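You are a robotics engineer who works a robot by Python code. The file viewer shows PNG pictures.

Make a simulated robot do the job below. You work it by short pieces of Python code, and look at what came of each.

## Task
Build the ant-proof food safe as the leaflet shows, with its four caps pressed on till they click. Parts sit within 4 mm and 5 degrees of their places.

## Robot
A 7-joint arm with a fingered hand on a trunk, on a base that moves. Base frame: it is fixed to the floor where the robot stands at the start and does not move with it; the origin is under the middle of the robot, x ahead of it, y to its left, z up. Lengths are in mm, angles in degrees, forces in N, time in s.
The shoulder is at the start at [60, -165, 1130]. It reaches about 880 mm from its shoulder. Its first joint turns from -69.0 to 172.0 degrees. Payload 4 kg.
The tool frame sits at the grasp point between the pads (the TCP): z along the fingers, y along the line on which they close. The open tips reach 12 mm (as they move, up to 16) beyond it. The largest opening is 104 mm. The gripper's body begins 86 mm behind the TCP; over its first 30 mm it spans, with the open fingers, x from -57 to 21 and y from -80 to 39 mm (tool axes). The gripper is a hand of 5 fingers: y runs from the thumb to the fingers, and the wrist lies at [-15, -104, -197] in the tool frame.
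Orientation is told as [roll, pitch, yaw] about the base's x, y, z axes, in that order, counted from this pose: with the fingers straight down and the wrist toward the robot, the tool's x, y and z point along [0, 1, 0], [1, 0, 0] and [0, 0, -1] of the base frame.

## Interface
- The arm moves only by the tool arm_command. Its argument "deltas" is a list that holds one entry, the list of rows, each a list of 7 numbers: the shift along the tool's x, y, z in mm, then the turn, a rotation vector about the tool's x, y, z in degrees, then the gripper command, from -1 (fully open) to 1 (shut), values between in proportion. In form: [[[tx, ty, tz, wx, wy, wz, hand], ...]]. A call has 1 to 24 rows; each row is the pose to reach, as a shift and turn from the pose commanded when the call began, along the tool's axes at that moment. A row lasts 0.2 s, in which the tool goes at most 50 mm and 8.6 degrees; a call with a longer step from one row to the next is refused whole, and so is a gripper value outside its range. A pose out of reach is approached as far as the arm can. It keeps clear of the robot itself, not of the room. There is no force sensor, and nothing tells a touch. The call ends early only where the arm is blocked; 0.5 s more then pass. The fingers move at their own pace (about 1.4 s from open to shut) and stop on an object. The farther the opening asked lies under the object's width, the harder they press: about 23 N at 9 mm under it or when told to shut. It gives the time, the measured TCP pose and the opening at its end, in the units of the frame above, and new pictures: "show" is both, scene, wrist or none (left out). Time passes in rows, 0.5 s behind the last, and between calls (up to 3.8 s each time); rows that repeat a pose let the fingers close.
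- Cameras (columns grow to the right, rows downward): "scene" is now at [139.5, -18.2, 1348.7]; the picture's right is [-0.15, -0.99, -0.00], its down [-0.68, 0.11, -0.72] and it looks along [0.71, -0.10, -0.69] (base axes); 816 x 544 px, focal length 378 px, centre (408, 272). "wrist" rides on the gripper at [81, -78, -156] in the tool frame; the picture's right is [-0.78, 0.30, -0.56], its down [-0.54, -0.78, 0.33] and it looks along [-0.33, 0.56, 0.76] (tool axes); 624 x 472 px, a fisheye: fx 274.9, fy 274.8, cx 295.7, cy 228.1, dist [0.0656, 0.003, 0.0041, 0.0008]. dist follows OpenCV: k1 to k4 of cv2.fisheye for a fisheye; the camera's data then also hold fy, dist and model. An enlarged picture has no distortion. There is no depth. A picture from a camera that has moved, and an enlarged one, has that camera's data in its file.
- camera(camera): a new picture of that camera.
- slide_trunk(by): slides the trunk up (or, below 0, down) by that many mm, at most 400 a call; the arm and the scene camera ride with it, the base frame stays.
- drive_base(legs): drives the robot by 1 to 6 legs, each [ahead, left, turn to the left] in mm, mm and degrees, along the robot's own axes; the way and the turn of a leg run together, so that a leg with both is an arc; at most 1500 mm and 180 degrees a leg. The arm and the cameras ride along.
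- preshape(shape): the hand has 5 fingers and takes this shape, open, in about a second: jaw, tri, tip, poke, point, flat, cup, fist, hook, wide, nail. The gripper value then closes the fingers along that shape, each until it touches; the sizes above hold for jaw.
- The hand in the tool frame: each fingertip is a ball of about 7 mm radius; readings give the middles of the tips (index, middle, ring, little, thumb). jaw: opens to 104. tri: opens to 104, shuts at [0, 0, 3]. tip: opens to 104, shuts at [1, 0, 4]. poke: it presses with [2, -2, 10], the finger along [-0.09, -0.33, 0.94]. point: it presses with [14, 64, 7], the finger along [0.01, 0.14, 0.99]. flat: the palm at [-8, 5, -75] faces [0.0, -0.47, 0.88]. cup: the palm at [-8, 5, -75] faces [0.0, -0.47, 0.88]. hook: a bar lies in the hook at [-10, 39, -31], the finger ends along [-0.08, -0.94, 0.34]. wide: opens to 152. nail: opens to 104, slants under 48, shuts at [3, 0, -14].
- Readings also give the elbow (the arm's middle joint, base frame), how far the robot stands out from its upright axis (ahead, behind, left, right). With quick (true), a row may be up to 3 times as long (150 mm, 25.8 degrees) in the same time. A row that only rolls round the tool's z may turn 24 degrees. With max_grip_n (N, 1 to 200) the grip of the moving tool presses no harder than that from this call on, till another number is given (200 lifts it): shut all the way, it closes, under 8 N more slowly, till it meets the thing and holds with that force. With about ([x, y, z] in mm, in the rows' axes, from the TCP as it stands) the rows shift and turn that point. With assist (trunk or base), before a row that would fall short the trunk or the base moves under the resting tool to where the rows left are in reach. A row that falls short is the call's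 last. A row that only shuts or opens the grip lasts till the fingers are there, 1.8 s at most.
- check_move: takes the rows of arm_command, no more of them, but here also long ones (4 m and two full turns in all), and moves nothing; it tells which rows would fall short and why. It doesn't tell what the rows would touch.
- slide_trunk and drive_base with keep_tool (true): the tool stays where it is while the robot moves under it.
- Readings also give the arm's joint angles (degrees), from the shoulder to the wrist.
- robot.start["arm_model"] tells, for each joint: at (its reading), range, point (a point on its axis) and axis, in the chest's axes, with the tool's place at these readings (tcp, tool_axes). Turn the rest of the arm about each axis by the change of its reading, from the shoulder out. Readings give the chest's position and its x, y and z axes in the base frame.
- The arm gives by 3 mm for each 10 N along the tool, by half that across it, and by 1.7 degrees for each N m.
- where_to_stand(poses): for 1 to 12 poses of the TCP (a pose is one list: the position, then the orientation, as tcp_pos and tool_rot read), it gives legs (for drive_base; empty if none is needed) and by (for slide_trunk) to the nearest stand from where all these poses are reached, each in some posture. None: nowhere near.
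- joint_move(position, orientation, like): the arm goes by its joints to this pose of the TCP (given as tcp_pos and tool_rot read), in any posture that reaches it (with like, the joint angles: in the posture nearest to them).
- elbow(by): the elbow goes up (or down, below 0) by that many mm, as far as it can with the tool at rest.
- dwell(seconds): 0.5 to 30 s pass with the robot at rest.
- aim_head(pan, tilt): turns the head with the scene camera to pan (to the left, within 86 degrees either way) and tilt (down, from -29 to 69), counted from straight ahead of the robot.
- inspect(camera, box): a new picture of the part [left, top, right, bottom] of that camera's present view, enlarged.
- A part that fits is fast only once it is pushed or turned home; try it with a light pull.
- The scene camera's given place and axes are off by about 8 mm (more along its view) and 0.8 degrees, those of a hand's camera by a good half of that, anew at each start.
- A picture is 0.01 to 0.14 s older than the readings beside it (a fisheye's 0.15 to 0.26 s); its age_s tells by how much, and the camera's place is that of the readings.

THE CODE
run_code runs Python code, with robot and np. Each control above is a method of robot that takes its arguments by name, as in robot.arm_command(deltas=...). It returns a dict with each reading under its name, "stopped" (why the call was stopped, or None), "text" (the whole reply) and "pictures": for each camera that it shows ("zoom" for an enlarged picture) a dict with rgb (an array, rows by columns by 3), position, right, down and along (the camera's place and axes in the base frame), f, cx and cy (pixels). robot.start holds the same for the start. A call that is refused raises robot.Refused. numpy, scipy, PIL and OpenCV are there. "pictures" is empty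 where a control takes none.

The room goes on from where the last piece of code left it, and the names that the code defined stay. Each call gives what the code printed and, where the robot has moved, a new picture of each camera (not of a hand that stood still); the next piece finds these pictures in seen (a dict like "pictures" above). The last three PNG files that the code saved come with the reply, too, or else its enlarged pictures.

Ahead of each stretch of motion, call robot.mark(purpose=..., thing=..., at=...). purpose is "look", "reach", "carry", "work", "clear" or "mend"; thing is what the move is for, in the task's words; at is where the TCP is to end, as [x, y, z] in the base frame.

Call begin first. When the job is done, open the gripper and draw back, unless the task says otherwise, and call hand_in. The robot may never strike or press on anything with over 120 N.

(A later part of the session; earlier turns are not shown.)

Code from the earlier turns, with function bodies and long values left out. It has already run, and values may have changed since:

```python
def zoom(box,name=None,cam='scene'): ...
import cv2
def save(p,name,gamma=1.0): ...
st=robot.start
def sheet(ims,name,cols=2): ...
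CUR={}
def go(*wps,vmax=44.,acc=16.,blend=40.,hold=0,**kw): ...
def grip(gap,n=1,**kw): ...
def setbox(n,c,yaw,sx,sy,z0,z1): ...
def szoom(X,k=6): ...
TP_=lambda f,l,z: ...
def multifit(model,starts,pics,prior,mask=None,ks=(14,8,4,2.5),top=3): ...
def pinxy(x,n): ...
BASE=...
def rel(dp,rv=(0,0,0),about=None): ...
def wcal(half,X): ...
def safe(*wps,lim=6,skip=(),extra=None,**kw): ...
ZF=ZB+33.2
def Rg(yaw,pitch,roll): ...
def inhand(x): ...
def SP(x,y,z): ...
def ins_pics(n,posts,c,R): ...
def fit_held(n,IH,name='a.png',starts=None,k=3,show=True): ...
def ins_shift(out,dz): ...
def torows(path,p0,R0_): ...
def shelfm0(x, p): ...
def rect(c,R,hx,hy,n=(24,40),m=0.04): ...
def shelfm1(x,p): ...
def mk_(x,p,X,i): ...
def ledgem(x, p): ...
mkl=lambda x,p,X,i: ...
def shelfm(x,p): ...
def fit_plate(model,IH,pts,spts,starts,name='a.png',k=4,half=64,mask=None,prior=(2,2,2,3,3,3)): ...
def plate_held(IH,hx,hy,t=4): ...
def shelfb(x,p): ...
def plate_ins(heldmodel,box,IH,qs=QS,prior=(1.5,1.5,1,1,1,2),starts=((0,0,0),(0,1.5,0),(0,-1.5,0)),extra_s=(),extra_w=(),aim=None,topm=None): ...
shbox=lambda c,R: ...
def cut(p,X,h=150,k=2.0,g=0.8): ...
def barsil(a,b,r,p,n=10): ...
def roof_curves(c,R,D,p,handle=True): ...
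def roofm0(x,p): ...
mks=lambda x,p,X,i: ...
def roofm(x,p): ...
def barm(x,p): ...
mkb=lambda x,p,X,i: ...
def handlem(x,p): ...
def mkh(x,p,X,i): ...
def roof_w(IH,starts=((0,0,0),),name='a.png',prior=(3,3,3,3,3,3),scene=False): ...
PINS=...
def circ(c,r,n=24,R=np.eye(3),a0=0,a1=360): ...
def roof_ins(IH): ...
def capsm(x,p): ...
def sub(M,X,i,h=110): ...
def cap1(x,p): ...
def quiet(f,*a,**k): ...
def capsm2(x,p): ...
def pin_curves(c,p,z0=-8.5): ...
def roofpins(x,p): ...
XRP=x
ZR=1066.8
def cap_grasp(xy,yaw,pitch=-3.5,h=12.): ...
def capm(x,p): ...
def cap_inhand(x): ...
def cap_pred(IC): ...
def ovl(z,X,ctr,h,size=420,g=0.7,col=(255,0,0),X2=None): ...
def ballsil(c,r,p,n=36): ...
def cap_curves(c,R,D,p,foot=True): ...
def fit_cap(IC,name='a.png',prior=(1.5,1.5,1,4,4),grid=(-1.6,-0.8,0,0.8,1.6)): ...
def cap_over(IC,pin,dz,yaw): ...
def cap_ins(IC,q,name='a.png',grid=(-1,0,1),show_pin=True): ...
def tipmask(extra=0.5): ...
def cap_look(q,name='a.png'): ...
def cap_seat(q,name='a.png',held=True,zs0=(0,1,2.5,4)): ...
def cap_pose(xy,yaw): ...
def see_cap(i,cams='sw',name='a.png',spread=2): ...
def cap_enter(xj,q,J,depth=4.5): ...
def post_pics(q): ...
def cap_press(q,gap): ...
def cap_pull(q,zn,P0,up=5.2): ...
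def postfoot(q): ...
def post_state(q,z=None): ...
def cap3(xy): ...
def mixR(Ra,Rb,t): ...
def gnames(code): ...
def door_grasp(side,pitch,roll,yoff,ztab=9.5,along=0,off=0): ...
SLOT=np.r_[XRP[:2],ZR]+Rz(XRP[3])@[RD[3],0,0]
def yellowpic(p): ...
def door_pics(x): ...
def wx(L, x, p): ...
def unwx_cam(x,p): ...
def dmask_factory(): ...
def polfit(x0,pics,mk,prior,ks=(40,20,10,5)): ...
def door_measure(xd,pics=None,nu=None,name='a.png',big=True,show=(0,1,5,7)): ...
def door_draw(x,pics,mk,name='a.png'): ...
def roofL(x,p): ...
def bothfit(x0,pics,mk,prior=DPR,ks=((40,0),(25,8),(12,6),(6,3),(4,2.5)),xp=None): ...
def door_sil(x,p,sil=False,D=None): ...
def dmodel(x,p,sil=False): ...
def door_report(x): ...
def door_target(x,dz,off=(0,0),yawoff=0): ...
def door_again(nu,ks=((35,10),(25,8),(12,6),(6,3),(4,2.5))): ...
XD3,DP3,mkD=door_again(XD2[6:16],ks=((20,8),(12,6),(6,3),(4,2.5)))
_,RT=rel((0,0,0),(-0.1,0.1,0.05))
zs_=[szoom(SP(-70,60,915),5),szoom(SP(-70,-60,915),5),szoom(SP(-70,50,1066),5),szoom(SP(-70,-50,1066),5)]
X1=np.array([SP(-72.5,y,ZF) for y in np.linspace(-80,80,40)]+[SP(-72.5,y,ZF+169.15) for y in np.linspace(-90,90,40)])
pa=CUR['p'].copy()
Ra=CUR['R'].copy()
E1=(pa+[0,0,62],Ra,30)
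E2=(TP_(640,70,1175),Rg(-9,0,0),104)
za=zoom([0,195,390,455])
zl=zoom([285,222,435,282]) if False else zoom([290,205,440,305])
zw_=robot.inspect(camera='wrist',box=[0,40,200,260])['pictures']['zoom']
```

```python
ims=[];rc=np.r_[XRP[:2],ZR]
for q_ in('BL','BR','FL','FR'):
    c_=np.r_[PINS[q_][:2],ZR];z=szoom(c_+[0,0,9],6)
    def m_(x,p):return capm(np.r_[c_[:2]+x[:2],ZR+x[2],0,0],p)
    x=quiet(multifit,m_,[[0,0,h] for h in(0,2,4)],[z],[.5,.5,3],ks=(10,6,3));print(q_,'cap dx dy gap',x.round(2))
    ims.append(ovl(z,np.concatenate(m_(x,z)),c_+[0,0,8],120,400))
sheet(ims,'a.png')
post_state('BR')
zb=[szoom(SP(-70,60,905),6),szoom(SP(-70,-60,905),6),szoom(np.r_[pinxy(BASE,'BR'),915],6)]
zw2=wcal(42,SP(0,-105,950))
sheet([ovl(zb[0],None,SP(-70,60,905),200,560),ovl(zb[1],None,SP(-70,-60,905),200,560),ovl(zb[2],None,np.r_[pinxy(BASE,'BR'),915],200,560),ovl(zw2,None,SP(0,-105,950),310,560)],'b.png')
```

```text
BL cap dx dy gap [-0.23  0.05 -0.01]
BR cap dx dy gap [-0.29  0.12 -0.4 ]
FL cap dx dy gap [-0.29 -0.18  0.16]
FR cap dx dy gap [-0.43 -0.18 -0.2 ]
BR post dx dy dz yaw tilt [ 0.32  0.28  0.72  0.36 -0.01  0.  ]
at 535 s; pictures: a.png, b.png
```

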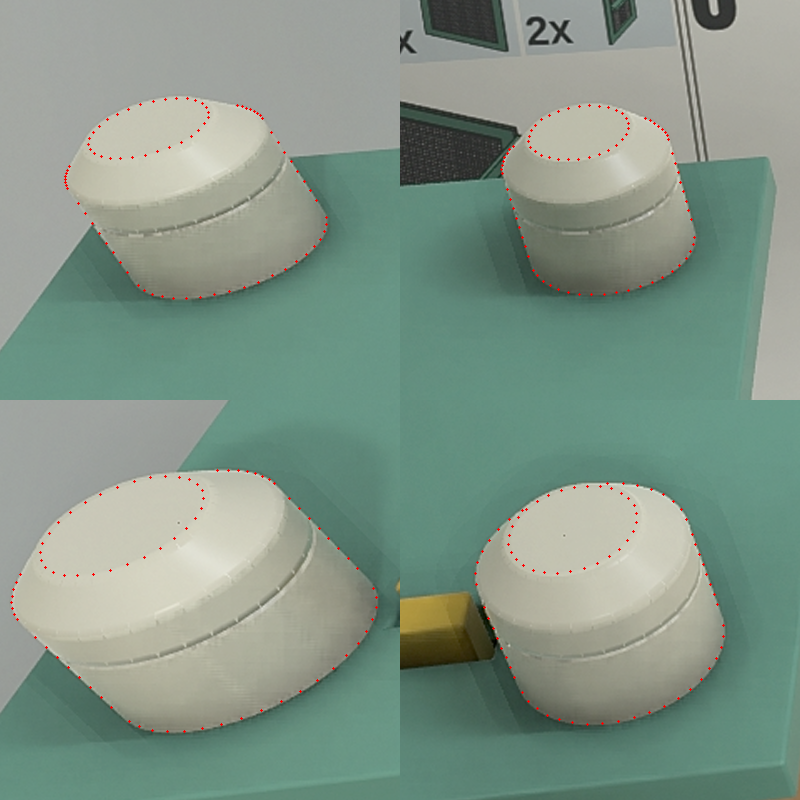

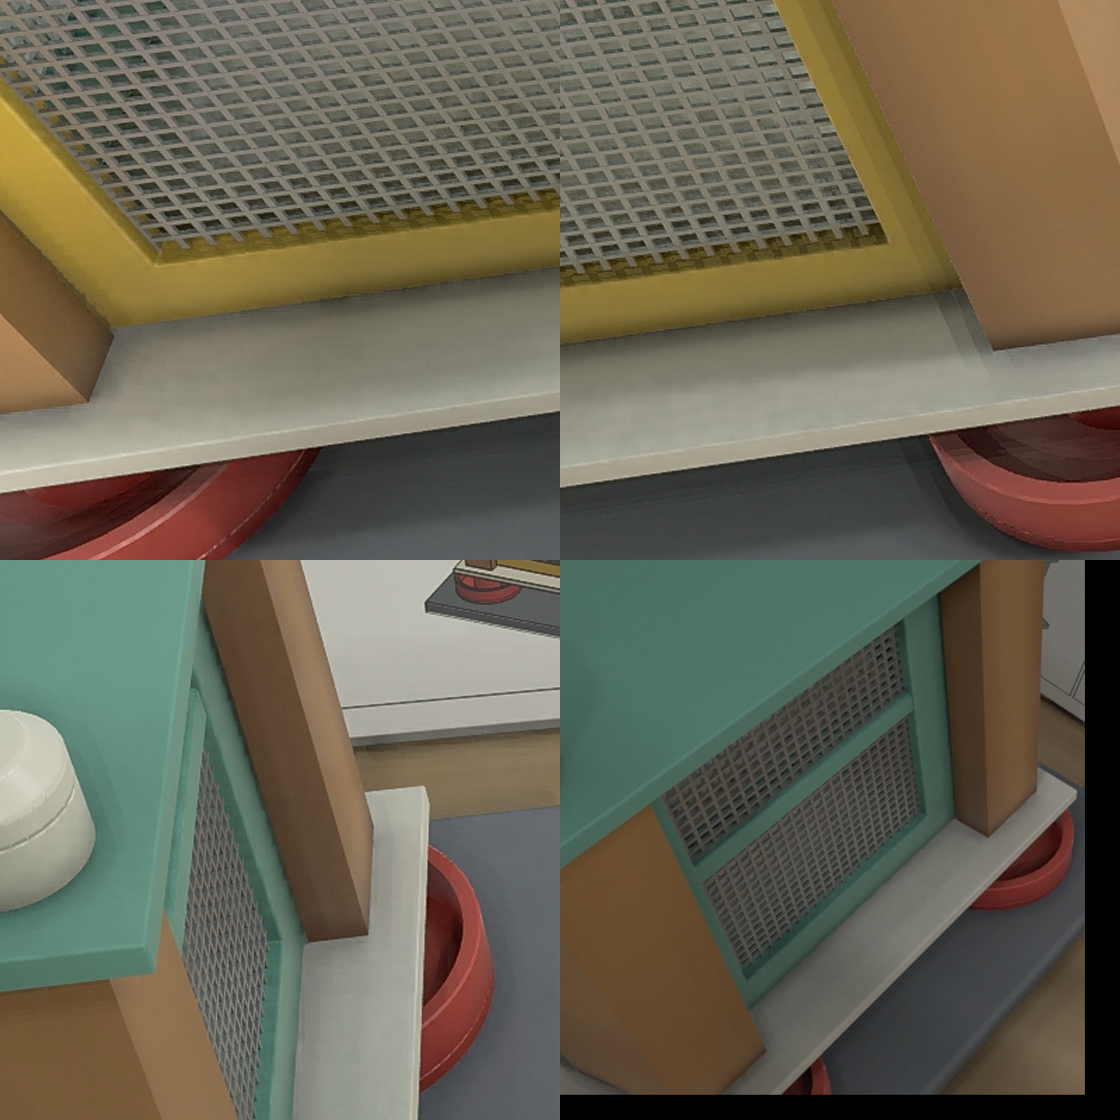

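Request:
hand_in()

```text
Handed in.
```

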